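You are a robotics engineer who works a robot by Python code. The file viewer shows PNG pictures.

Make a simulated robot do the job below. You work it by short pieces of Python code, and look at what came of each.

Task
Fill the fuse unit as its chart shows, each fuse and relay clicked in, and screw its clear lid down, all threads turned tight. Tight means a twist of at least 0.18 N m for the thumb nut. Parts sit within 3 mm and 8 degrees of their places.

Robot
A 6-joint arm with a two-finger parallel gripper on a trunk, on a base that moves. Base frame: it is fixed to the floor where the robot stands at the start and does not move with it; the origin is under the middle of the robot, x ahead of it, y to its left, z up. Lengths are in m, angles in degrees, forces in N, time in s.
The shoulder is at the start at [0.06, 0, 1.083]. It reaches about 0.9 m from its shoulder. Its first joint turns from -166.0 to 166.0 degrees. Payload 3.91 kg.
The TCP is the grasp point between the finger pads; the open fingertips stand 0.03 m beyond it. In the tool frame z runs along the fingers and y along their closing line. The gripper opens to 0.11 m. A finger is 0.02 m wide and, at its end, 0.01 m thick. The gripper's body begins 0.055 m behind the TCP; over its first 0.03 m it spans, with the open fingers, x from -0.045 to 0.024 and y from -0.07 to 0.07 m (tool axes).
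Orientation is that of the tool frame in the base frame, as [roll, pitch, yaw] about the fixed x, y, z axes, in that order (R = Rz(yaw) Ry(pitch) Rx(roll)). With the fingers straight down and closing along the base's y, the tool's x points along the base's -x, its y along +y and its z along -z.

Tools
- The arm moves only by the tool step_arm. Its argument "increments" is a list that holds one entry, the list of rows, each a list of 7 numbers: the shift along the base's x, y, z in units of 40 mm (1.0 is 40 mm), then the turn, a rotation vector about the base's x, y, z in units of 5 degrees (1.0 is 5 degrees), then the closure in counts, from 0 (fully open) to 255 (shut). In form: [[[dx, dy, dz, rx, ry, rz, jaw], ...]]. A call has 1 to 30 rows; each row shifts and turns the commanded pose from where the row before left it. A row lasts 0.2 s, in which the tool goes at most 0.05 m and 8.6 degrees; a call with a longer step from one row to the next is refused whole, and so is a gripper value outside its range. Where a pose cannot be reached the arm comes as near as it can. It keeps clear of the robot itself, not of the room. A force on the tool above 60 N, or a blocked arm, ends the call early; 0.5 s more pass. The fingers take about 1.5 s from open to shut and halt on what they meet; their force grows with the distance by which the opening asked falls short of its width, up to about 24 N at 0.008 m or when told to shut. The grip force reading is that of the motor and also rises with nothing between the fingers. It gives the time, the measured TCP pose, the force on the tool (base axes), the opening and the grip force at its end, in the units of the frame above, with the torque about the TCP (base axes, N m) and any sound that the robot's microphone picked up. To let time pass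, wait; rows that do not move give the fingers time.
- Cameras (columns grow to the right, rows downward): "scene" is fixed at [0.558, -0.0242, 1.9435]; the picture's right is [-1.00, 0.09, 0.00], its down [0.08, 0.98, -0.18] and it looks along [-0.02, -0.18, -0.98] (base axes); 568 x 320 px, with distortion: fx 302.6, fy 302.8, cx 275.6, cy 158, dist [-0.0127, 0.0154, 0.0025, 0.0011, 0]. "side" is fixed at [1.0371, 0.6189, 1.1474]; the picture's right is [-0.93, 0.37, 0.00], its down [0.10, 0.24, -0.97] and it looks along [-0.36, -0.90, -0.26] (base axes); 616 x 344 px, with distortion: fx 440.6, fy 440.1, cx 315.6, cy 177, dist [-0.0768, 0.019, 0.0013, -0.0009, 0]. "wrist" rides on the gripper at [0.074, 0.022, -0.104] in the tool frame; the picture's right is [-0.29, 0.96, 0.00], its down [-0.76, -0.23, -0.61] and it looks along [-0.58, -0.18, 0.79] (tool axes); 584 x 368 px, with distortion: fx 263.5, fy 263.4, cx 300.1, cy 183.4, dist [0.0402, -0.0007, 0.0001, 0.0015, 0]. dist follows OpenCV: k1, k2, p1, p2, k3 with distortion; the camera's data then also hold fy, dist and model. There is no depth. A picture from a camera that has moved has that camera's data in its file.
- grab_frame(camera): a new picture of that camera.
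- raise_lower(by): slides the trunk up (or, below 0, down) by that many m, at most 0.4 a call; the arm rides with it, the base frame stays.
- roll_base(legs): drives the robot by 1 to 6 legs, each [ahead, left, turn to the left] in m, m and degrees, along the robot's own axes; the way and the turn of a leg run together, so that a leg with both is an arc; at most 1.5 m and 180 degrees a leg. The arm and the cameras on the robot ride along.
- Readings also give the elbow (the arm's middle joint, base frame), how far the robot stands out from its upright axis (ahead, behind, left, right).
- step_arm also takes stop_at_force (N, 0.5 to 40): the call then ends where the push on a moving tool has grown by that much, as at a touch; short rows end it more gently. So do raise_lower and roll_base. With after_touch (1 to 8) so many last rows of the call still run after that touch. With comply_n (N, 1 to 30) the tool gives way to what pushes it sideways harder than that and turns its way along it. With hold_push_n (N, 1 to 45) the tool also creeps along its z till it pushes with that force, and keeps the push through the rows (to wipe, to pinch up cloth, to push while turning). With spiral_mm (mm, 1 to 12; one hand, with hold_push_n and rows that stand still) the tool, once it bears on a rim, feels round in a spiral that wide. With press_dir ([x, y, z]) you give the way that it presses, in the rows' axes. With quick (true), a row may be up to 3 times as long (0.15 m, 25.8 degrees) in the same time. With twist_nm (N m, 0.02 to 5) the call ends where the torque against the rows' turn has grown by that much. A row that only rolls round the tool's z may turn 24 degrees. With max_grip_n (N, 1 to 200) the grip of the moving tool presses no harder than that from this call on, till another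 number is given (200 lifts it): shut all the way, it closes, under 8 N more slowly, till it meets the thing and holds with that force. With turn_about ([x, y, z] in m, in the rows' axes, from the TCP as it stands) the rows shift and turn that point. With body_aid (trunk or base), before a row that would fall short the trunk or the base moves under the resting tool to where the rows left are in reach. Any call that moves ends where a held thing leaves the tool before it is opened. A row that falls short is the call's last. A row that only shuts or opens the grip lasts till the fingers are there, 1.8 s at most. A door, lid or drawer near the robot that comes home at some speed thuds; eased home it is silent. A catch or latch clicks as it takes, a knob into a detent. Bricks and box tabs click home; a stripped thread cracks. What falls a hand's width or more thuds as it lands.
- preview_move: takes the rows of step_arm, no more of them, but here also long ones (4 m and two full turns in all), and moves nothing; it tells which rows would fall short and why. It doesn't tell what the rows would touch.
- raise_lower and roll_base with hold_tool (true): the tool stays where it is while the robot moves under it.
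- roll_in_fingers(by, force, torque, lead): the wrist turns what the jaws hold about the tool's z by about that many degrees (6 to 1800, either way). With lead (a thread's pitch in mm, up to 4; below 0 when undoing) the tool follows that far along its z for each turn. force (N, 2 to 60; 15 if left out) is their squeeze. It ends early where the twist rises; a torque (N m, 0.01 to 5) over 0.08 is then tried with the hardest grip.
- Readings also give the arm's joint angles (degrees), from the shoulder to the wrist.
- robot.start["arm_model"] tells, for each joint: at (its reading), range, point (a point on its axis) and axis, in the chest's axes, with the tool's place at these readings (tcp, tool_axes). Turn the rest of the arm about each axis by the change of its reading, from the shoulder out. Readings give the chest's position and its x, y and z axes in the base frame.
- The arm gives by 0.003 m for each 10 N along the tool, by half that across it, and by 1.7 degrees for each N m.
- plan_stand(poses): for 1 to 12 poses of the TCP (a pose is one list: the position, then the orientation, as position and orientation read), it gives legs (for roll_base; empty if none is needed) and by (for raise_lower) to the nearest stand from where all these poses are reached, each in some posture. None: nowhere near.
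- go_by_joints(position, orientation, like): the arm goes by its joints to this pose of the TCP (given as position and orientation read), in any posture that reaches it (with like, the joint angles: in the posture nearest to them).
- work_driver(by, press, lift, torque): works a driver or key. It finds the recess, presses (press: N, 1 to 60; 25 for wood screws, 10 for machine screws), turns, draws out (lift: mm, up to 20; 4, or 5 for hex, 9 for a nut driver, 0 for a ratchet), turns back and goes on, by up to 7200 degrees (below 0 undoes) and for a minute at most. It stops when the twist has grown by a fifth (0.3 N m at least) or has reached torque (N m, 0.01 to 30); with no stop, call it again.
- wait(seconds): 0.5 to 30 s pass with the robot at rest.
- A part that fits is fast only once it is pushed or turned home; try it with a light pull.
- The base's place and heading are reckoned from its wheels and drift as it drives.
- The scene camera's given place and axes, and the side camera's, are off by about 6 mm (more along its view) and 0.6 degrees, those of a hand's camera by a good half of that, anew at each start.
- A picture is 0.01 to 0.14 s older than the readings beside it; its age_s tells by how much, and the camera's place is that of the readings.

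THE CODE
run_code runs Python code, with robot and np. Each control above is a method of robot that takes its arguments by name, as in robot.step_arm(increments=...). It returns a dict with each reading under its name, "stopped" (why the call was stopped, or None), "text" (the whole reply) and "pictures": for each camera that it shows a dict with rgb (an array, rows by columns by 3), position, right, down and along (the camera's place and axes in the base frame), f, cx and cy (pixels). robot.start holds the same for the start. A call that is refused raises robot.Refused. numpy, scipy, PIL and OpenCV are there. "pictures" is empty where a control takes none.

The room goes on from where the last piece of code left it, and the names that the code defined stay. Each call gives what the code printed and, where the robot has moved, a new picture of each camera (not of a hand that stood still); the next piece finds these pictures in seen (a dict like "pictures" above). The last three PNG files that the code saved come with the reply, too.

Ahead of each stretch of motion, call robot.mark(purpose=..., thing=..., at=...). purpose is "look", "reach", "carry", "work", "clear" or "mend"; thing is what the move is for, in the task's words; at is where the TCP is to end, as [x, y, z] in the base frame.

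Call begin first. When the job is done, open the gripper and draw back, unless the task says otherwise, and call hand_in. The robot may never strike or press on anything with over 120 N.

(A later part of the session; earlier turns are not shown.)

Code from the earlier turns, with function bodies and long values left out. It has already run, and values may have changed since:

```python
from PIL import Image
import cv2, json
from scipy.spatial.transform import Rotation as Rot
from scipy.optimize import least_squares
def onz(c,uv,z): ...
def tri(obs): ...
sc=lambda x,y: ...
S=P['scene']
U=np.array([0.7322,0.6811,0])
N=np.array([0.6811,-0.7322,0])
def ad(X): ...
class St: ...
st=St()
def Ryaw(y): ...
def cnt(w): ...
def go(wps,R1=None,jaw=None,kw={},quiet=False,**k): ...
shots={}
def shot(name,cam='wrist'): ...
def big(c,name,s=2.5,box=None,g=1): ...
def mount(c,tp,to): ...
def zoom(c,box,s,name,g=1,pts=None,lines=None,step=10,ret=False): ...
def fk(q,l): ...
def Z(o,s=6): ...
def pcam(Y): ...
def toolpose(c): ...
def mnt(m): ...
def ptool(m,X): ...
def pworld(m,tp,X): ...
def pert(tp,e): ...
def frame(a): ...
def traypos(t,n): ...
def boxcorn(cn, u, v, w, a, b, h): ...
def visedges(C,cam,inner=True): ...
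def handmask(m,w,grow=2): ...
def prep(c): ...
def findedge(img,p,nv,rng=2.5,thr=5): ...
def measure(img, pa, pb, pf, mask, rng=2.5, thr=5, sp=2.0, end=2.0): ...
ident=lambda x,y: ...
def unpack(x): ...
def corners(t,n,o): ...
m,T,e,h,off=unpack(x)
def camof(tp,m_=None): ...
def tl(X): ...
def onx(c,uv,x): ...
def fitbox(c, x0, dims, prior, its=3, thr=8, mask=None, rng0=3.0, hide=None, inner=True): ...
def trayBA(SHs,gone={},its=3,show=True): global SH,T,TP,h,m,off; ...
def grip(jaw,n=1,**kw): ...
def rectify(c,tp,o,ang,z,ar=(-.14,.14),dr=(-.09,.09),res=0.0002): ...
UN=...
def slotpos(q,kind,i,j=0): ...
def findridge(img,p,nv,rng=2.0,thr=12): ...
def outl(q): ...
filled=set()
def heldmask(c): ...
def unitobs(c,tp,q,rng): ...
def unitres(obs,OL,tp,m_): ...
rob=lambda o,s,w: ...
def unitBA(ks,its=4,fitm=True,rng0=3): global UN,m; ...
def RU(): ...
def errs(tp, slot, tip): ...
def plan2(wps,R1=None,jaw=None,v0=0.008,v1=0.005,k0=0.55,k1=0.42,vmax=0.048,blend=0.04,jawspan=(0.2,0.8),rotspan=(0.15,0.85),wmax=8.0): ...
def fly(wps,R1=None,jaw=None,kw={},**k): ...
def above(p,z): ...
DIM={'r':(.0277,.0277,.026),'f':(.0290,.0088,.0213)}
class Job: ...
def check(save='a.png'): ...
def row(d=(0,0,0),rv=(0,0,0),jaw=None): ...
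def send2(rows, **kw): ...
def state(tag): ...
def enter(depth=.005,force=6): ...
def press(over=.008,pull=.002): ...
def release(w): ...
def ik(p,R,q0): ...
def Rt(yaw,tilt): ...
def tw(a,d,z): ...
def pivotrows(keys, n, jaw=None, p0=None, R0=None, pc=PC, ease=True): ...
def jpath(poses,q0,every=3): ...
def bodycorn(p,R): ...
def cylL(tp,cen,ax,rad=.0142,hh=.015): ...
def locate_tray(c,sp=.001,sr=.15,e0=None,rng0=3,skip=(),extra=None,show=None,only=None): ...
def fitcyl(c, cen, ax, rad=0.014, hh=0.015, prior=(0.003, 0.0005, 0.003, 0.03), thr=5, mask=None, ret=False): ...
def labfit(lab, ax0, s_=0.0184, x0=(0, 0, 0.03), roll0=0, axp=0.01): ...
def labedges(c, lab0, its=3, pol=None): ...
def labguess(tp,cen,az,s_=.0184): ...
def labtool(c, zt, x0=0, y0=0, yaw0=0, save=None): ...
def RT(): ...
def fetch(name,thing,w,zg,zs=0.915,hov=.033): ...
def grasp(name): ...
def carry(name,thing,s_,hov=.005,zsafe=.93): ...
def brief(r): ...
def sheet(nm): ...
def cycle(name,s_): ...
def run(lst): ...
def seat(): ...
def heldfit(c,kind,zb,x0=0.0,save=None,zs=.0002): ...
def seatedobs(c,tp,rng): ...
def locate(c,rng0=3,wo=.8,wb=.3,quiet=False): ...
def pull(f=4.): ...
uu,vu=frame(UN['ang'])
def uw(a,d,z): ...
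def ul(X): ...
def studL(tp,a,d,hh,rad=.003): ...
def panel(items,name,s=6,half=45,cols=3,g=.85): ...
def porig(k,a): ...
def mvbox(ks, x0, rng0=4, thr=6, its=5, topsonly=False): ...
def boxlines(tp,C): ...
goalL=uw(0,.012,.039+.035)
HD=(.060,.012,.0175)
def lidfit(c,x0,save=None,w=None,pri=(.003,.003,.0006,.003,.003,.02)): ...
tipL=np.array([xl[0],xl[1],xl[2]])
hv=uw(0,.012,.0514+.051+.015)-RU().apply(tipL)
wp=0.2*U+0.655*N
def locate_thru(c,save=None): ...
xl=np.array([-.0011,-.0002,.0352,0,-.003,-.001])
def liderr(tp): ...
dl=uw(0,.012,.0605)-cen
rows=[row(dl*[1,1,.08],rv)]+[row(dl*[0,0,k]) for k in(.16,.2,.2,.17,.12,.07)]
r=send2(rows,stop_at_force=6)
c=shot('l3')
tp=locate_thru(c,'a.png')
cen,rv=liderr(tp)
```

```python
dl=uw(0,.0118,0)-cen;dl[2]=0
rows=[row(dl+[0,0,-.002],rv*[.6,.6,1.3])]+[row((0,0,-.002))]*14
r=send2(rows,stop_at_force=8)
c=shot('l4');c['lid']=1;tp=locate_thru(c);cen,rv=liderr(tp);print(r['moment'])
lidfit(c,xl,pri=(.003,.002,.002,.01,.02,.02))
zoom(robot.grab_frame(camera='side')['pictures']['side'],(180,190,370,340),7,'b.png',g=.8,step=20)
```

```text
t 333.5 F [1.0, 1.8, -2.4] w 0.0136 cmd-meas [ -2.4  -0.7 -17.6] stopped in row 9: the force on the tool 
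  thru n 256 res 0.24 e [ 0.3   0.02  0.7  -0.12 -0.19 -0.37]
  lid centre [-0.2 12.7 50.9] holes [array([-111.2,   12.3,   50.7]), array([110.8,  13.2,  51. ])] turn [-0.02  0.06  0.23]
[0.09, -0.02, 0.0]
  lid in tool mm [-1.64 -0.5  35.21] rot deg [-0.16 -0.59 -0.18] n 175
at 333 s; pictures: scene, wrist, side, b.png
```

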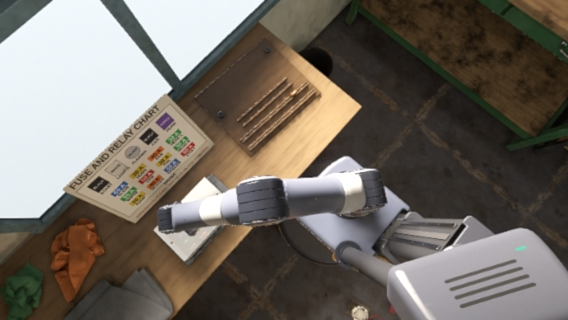

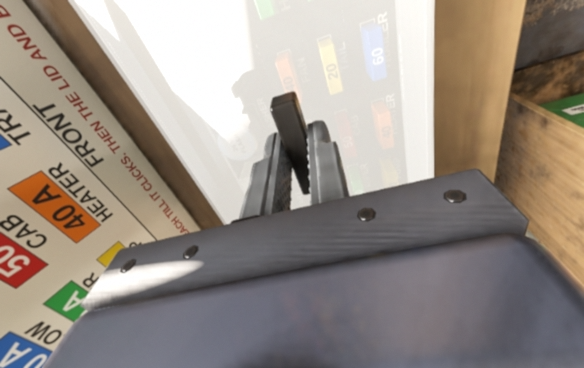

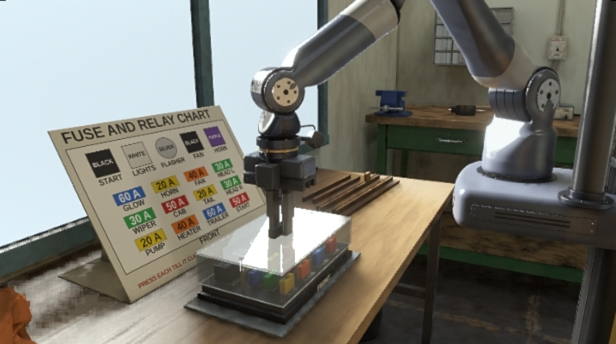

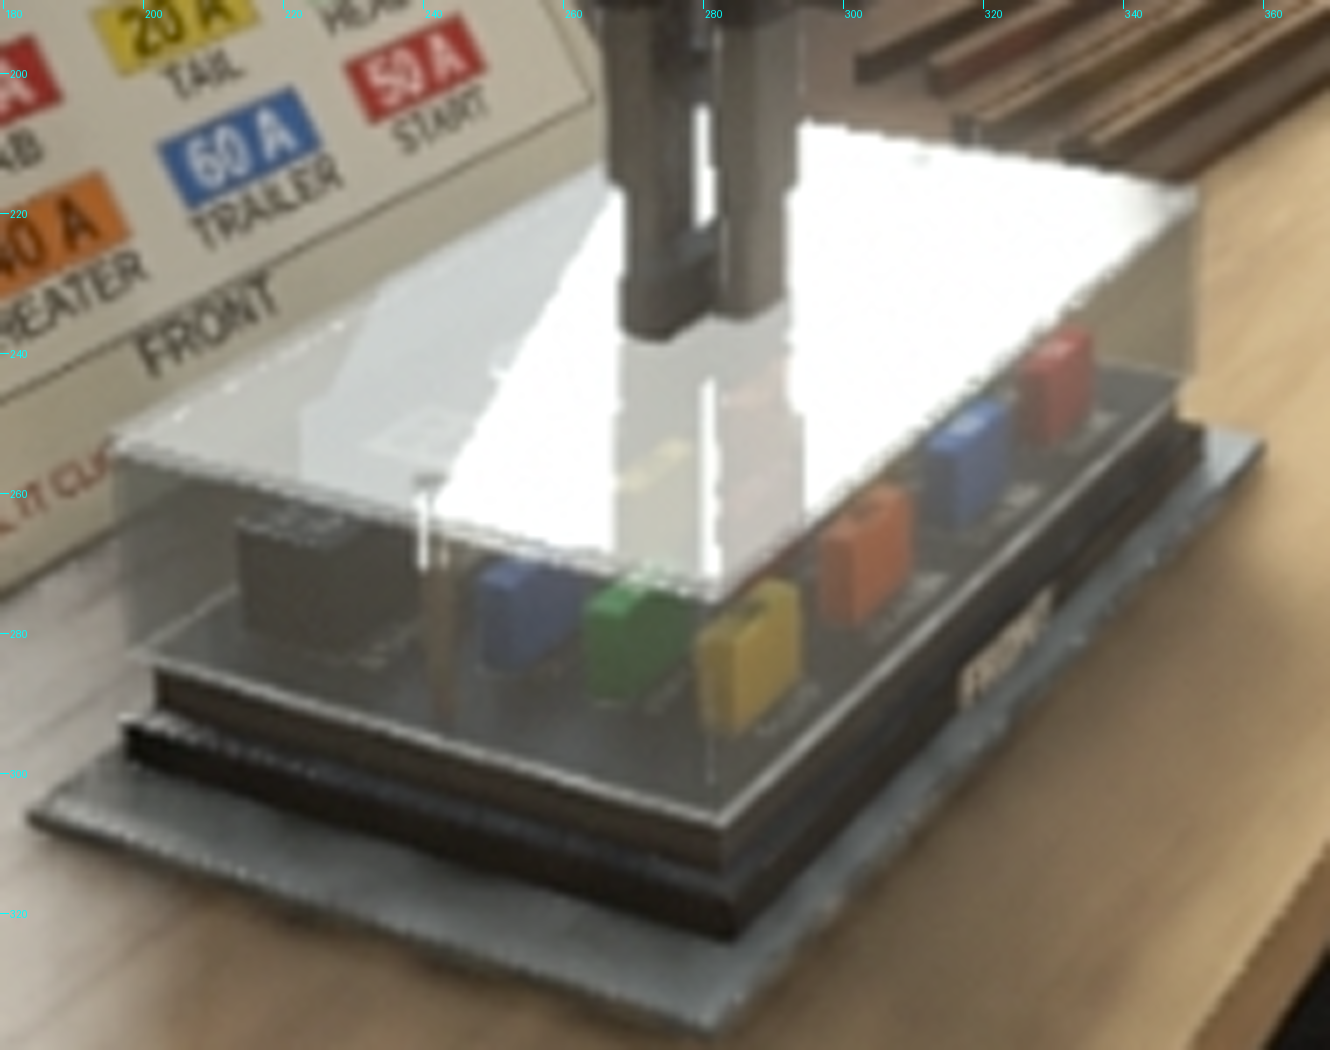

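```python
dl=uu*.0013-vu*.0008
rows=[row(dl+[0,0,.0003],(0,0,.15))]+[row((0,0,-.0016))]*11
r=send2(rows,stop_at_force=8)
c=shot('l5');c['lid']=1;tp=locate_thru(c);cen,rv=liderr(tp);print(r['moment'])
lidfit(c,xl,pri=(.003,.002,.002,.01,.02,.02))
zoom(robot.grab_frame(camera='side')['pictures']['side'],(180,190,370,340),7,'b.png',g=.8,step=20)
```

```text
t 336.5 F [0.6, -0.1, -3.6] w 0.0136 cmd-meas [-1.5 -2.6 -3.7] stopped in row 12: the force on the tool
  thru n 245 res 0.21 e [-0.27  0.09  0.25 -0.31 -0.1  -0.49]
  lid centre [ 1.4 11.2 37.6] holes [array([-109.6,   10.8,   37.9]), array([112.4,  11.5,  37.4])] turn [ 0.1  -0.08  0.16]
[0.03, -0.03, -0.01]
  lid in tool mm [-1.63 -0.48 35.22] rot deg [-0.21 -0.47 -0.15] n 175
at 337 s; pictures: scene, wrist, side, b.png
```

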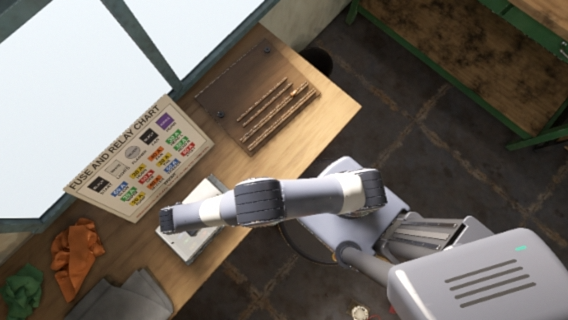

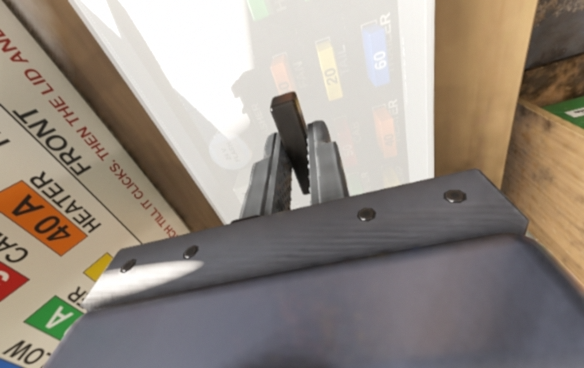

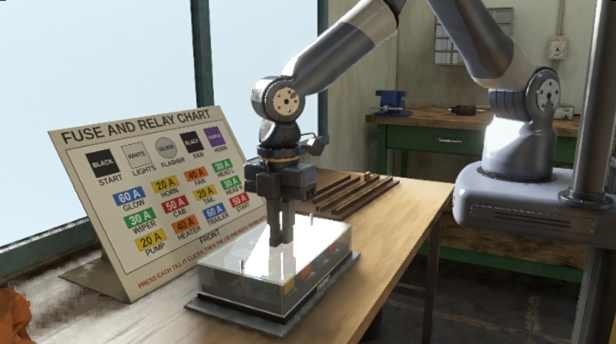

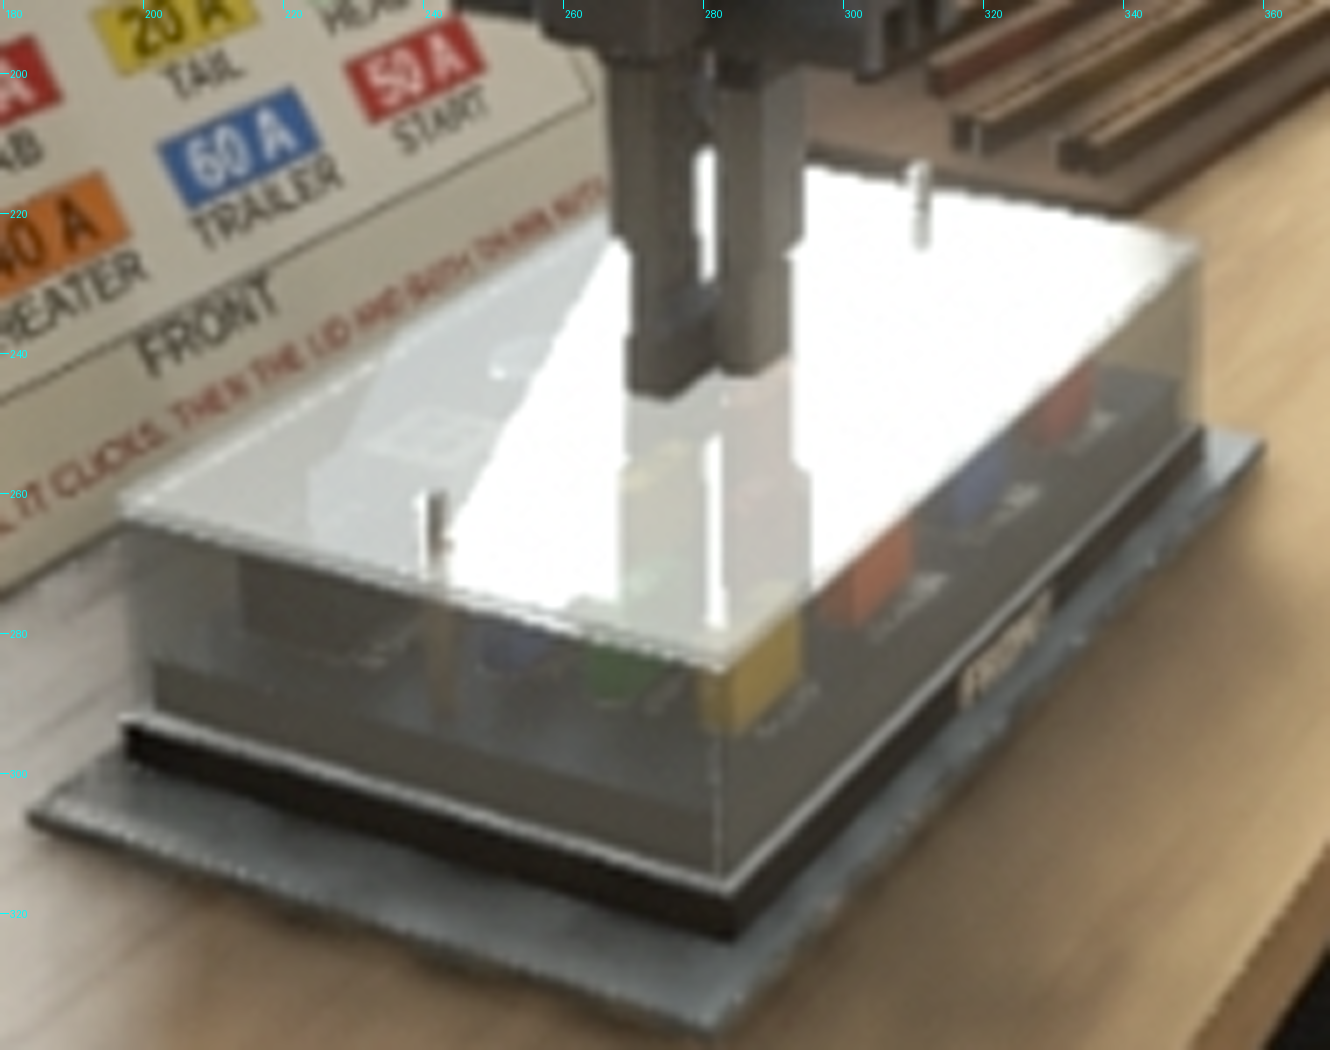

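```python
z4=Z((0,0),4)
cV2=camof(shots['V2']['pose']);cA=camof(shots['A']['pose'])
X,e_=tri([(cV2,z4(389,173)),(cA,z4(506,553))]);print('nut R top',tl(X),e_);nutR=X
print('rim',[np.linalg.norm(onz(cV2,z4(*p),X[2])-X) for p in[(328,178),(452,170),(392,100),(388,247)]],'hole',[np.linalg.norm(onz(cV2,z4(*p),X[2])-X) for p in[(373,173),(405,173)]])
# left nut by the scene camera, tied to the right nut
a=onz(S,sc(684,145),.804);b=onz(S,sc(452,470),.804)
lidc=onz(S,[sc(615,117),sc(749,245),sc(512,455),sc(380,320)],.843).mean(0)
print('scene offsets',tl(a)-tl(nutR),tl(lidc)-[-.1067,.1238,.8395],'nut L raw',tl(b))
it=[(shots['N'],(117,146),None),(shots['O'],(122,188),None),(shots['S'],(36,192),None),(shots['V2'],(102,45),None),(shots['R'],(77,170),None),(shots['C'],(225,168),None)]
panel(it,'a.png',s=6,half=40,g=.6)
```

```text
nut R top [-0.2707  0.1538  0.8092] [array([-0.9,  0.1]), array([ 0.1, -0.4])]
rim [np.float64(0.011582604802451652), np.float64(0.013270952619247295), np.float64(0.012520981442937269), np.float64(0.012707033289096378)] hole [np.float64(0.0024708331630445587), np.float64(0.00394549391068882)]
scene offsets [ 0.0079  0.0047 -0.0052] [ 0.0056 -0.0067  0.0035] nut L raw [0.0603 0.0751 0.804 ]
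at 337 s; pictures: a.png
```

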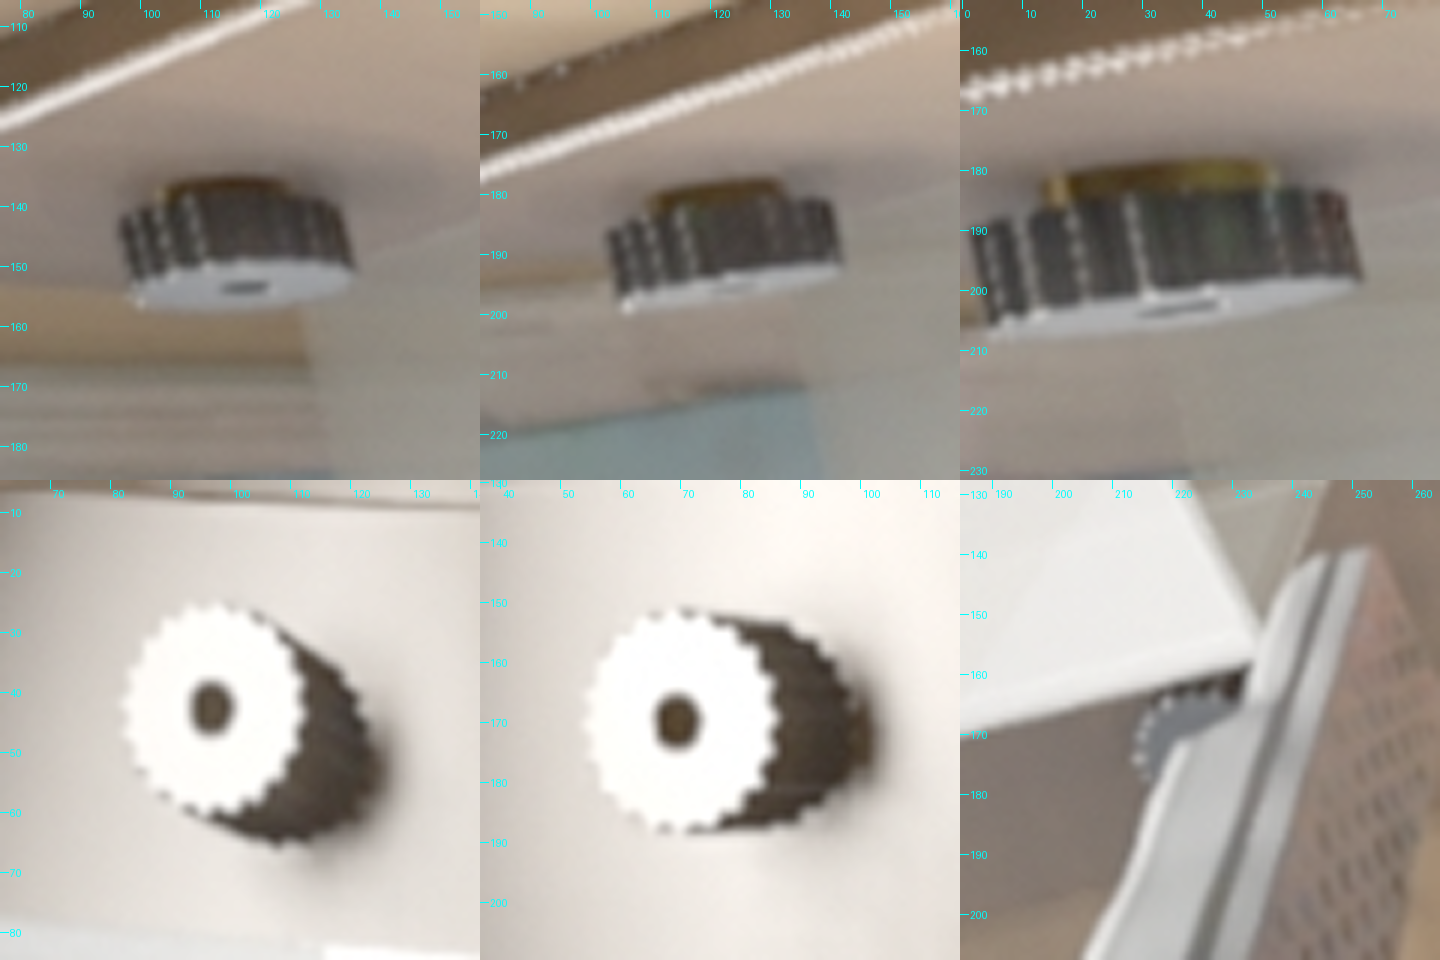

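```python
def po_(cen): return (int(np.clip(cen[0]-40,0,504)),int(np.clip(cen[1]-40,0,288)))
cams={k:camof(shots[k]['pose']) for k in['N','O','S','V2','R','A','C']}
o=[(cams['N'],Z(po_((117,146)),6)(245,288)),(cams['O'],Z(po_((122,188)),6)(257,287)),(cams['S'],Z(po_((36,192)),6)(220,308)),(cams['V2'],Z(po_((102,45)),6)(212,228)),(cams['R'],Z(po_((77,170)),6)(197,242)),(cams['A'],z4(506,553))]
X,e_=tri(o);print(tl(X),e_);nutR=X
def nutlines(tp,X,r1=.013,h1=.010,r2=.008,h2=.014):
    t=np.linspace(0,2*np.pi,40);cir=np.c_[np.cos(t),np.sin(t),0*t]
    return [pworld(m,tp,X+cir*r_-[0,0,h_]) for r_,h_ in((r1,0),(r1,h1),(r2,h2),(.003,0))]
it=[(shots[k],cn,nutlines(shots[k]['pose'],X)) for k,cn in[('N',(117,146)),('O',(122,188)),('S',(36,192)),('V2',(102,45)),('R',(77,170))]]
nutL=tw(.0555,.081,X[2]);it.append((shots['C'],(225,168),nutlines(shots['C']['pose'],nutL)))
panel(it,'a.png',s=6,half=40,g=.6)
```

```text
[-0.2726  0.1618  0.8004] [array([-1.6, -0.2]), array([ 2. , -0.9]), array([-2.2,  4.2]), array([1.4, 3.5]), array([0.7, 0. ]), array([-1. , -1.2])]
at 337 s; pictures: a.png
```

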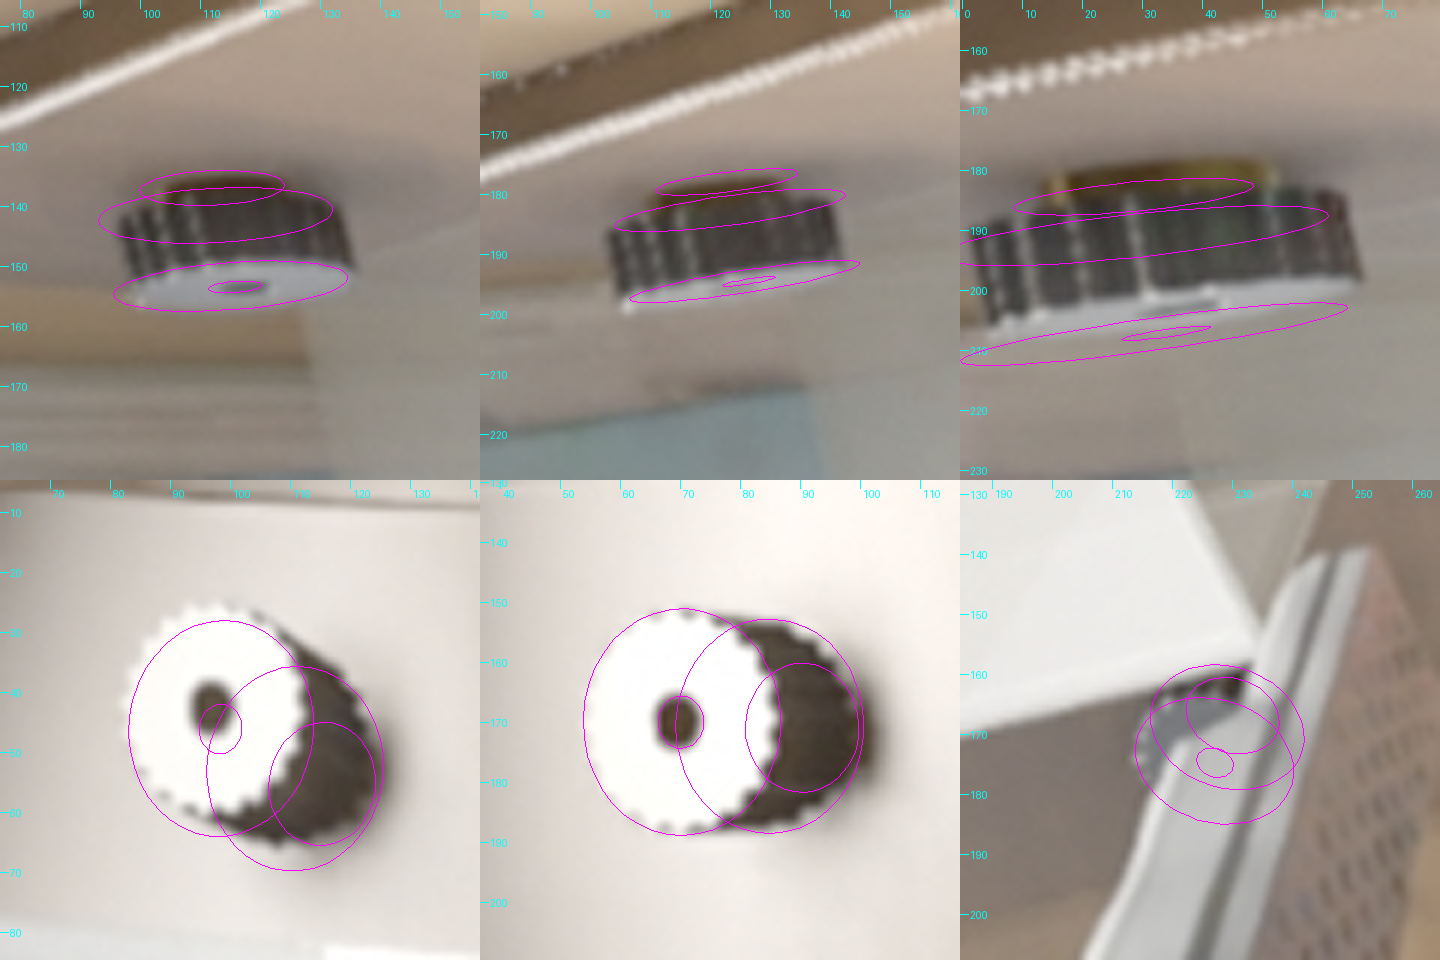

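```python
robot.mark(purpose='clear',thing='clear lid',at=above(st.p,.93).tolist())
r=grip(cnt(.042))
c=shot('l6');c['lid']=1;tp=locate_thru(c)
xq=lidfit(c,(uw(.0,.012,.037)-tp[0]).dot(tp[1]).tolist()+[0,0,0],pri=(.003,.002,.001,.004,.004,.02));print('lid rests at',ul(tp[0]+tp[1]@xq[:3])*1e3)
nutL=tw(.0545,.0815,.8005);gN=above(nutL,.8245)
robot.mark(purpose='reach',thing='thumb nut',at=gN.tolist())
r=fly([above(st.p,.93),above(.27*U+.71*N,.925),above(gN,.90),gN+[0,0,.026]],RT(),cnt(.044),blend=(.025,.06,.03),k1=.3,v1=.006)
c=shot('a_nutL');c['pose']=tp=toolpose(c)
zoom(c,(240,60,380,190),7,'a.png',g=.7,lines=nutlines(tp,nutL))
```

```text
t 337.3 F [-0.4, -1.1, 0.2] w 0.0415 cmd-meas [-1.1 -0.7 -0.5]
  thru n 227 res 0.21 e [ 0.31  0.17  0.52 -0.16 -0.14 -0.27]
  lid in tool mm [-1.87 -0.21 35.3 ] rot deg [-0.22 -0.28 -0.18] n 273
lid rests at [ 1.4 11.6 37.3]
t 341.2 F [-0.3, 0.2, -0.2] w 0.0436 cmd-meas [-0.6 -1.4 -0.9]
at 341 s; pictures: scene, wrist, side, a.png
```

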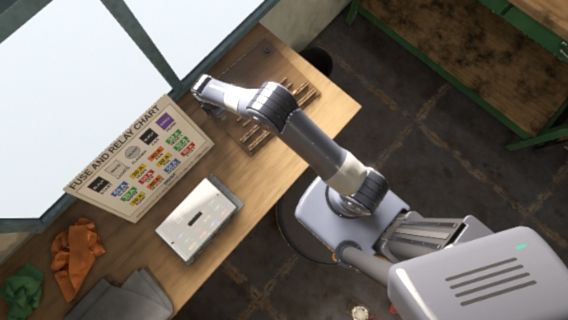

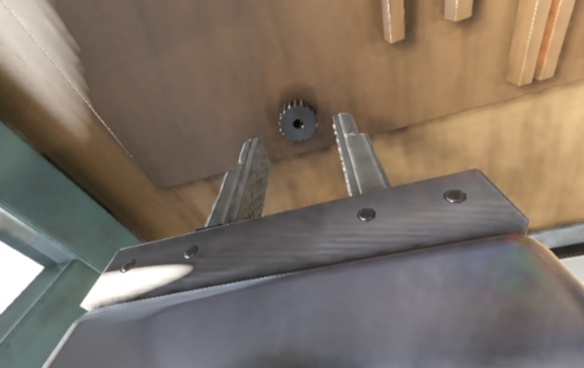

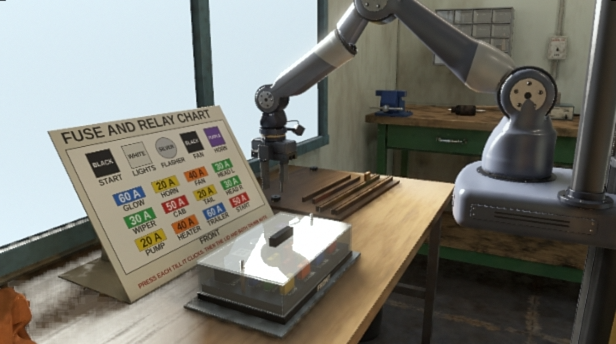

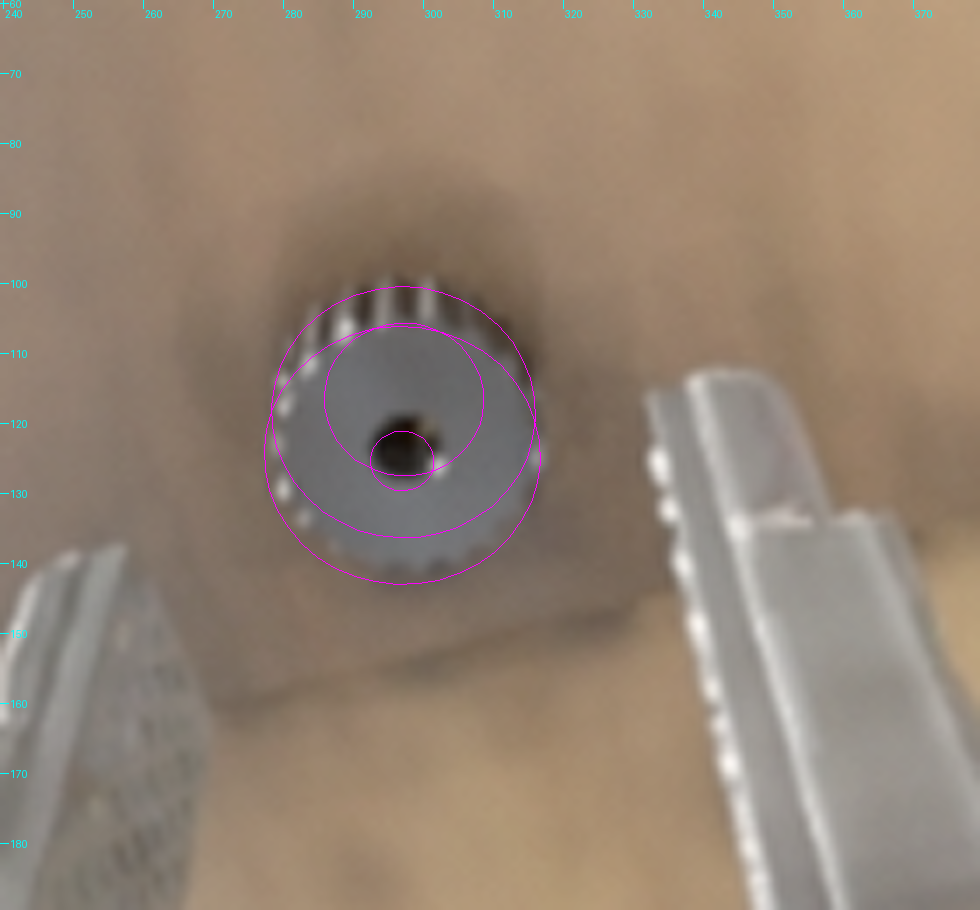

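```python
def nutfit(c,cen0,zt,save=None,rad=.0125):
    # top face of the nut in the tool frame: hole edge and outer rim
    x=np.array(cen0[:2],float);t=np.linspace(0,2*np.pi,60,endpoint=False);cir=np.c_[np.cos(t),np.sin(t),0*t];mask=handmask(m,c['w'],0);rh=.0031
    for it in range(4):
        P0=np.r_[x,zt];pp=ptool(m,P0+cir*rh);cc=ptool(m,P0);obs=[]
        for i,p in enumerate(pp):
            nv=(p-cc)/np.linalg.norm(p-cc);e_=findedge(prep(c),p,nv,2.5 if it<2 else 1.5,5)
            if e_: obs.append((i,*e_[0],*nv))
        obs=np.array(obs);I=obs[:,0].astype(int)
        s=least_squares(lambda z:np.r_[rob(((ptool(m,np.r_[z[:2],zt]+cir[I]*z[2])-obs[:,1:3])*obs[:,3:5]).sum(1),.4,1),(z[2]-.0031)/.0003],np.r_[x,rh],x_scale=.001);x=s.x[:2];rh=s.x[2]
    P0=np.r_[x,zt];print('  nut in tool mm',np.round(P0*1e3,2),'hole r',round(rh*1e3,2),len(obs))
    if save: zoom(c,(250,90,360,190),8,save,g=.7,lines=[ptool(m,P0+cir*r_) for r_ in(rh,rad)]+[ptool(m,P0+[0,0,.01]+cir*rad)])
    return P0
ctl=camof((np.zeros(3),np.eye(3)));zt=tp[0][2]-.8005
Pn=nutfit(c,onz(ctl,np.array([297.7,123.7]),zt),zt)
dl=tp[1]@(Pn-[0,.0001,.024])
rv=(RT()*Rot.from_matrix(tp[1]).inv()).as_rotvec(degrees=True)*.5
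rows=[row(dl*[1,1,.15],rv)]+[row(dl*[0,0,k]) for k in(.3,.3,.18,.07)]+[row(),row(jaw=255)]
r=send2(rows);print(r['grasp_force'])
c=shot('g_nutL');c['pose']=tp=toolpose(c);zt=tp[0][2]-.8005
Pn=nutfit(c,[0,0],zt,'a.png')
```

```text
nut in tool mm [ 2.58 -0.45 51.19] hole r 3.05 60
t 343.1 F [0.7, -0.5, -0.3] w 0.0244 cmd-meas [-1.9  0.  -1.1]
24.3
  nut in tool mm [-0.79 -0.38 23.63] hole r 3.05 56
at 343 s; pictures: scene, wrist, side, a.png
```

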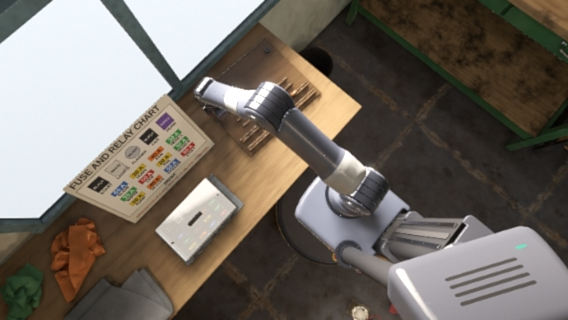

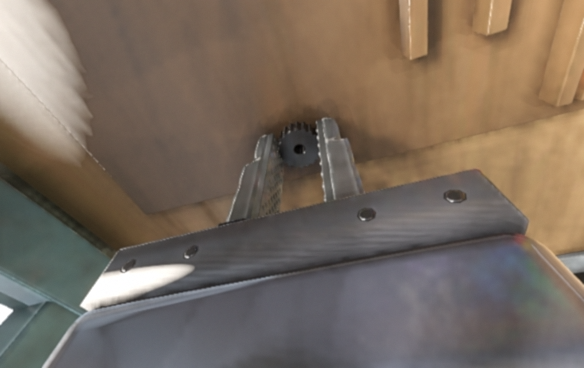

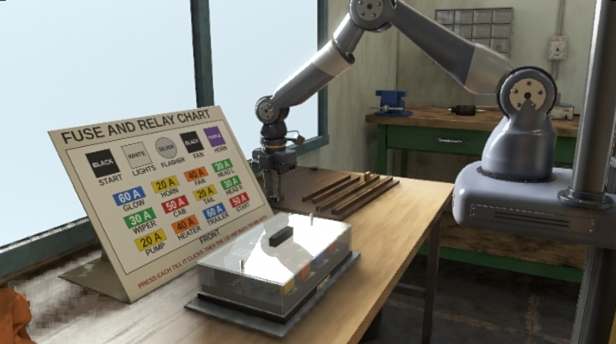

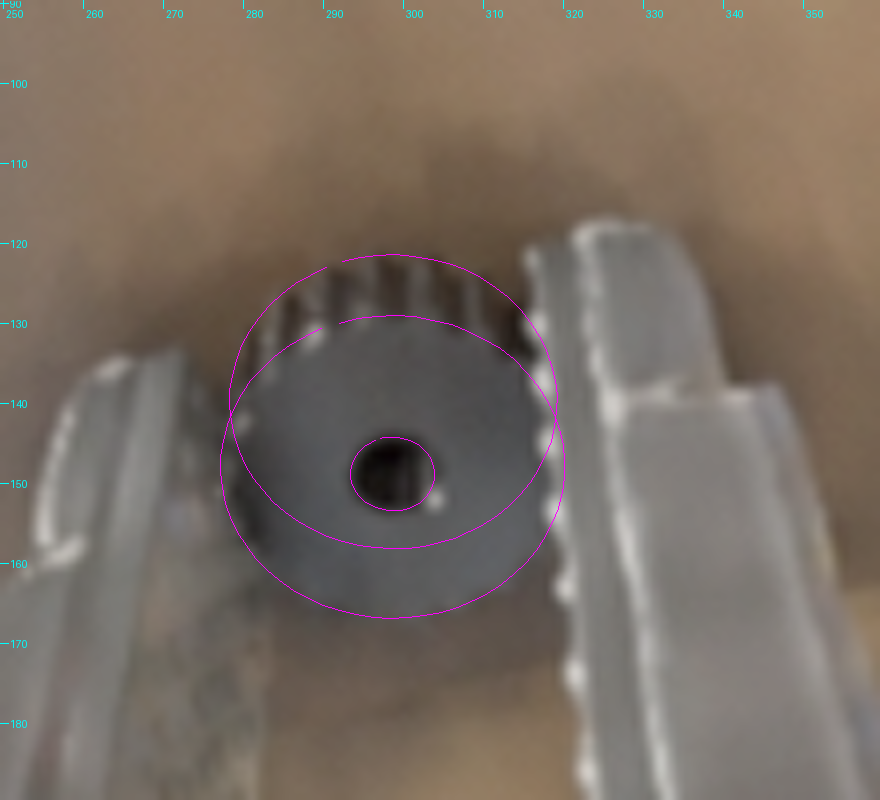

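```python
import inspect
S_L=uw(.111,.012,.0514);S_R=uw(-.111,.012,.0514);print(S_L,S_R,ul(st.p),tl(st.p),ad(st.p) if 1 else '')
print(U,N,uu,vu)
for cam in('scene','side','wrist'):
    c=robot.grab_frame(camera=cam)['pictures'][cam];Image.fromarray(c['rgb']).resize((c['rgb'].shape[1]*2,c['rgb'].shape[0]*2),Image.BICUBIC).save(cam+'.png')
```

```text
[0.9295 0.0306 0.8628] [ 0.7651 -0.1185  0.8628] [-0.3455  0.2347  0.012 ] [0.0518 0.0821 0.8233] [0.242 0.828 0.823]
[0.7322 0.6811 0.    ] [ 0.6811 -0.7322  0.    ] [0.7408 0.6717 0.    ] [ 0.6717 -0.7408  0.    ]
at 343 s; pictures: scene.png, side.png, wrist.png
```

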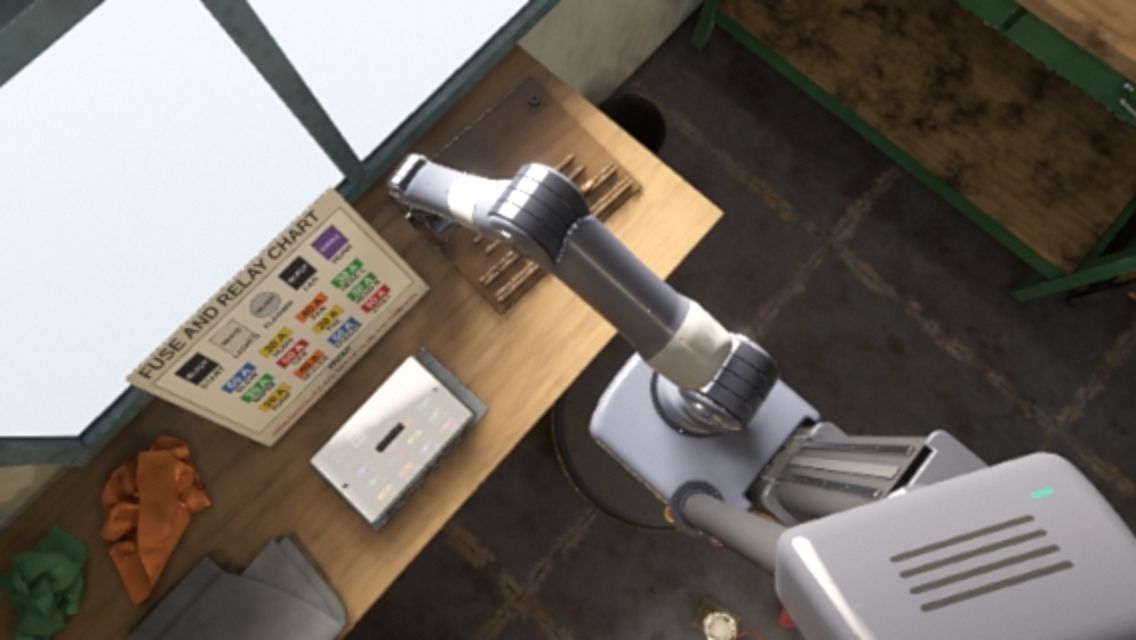

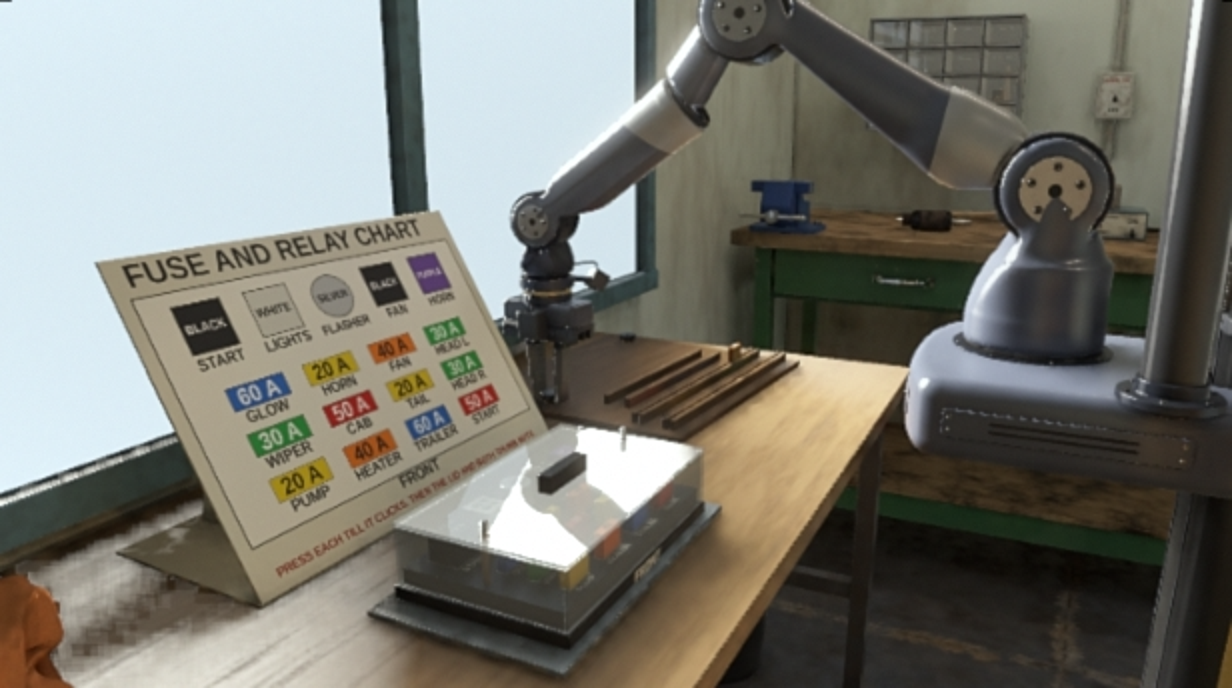

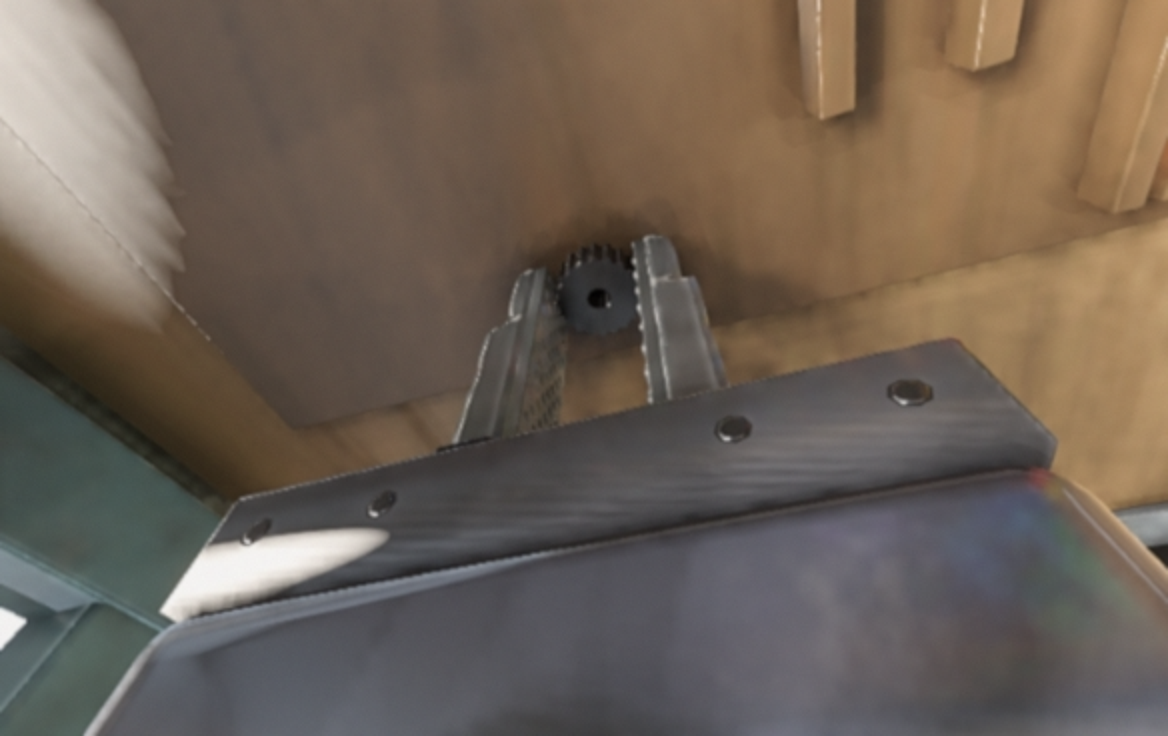

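```python
Rg=RU()
def tcp_for(S,R,gap,P=None):
    P=np.array([Pn[0],0.0001,0.0376]) if P is None else P
    return S+[0,0,gap]-R.apply(P)
H=tcp_for(S_L,Rg,.028);print(H,ad(H))
robot.mark(purpose='carry',thing='thumb nut',at=[float(v) for v in tcp_for(S_L,Rg,0)])
wp=.27*U+.71*N
r=fly([above(st.p,.93),above(wp,.945),above(H,.945),H],Rg,blend=[.04,.08,.012],k1=.3,v1=.006)
c=shot('nL0');tp=toolpose(c)
print(r['joint angles'],r["joints allow a turn about the tool's z of"])
Pn2=nutfit(c,Pn,.0236,None)
zoom(c,(240,60,370,190),8,'a.png',g=.8,lines=studL(tp,.111,.012,.0514)+[pworld(m,tp,np.array([uw(.111+.003*np.cos(q),.012+.003*np.sin(q),.0373) for q in np.linspace(0,6.3,20)]))])
zoom(c,(240,60,370,190),8,'b.png',g=1)
zoom(robot.grab_frame(camera='side')['pictures']['side'],(190,180,300,300),8,'c.png')
```

```text
[0.929  0.03   0.9284] [0.701 0.611 0.928]
t 348.0 F [-0.7, 0.3, 0.7] w 0.0244 cmd-meas [-1.9  0.2 -1.3]
[-56.4, 65.2, 0.0, 41.7, 0.0, 73.1, -33.0] [200.0, -140.0]
  nut in tool mm [-0.75 -0.33 23.6 ] hole r 3.07 60
at 348 s; pictures: scene, wrist, side, a.png, b.png, c.png
```

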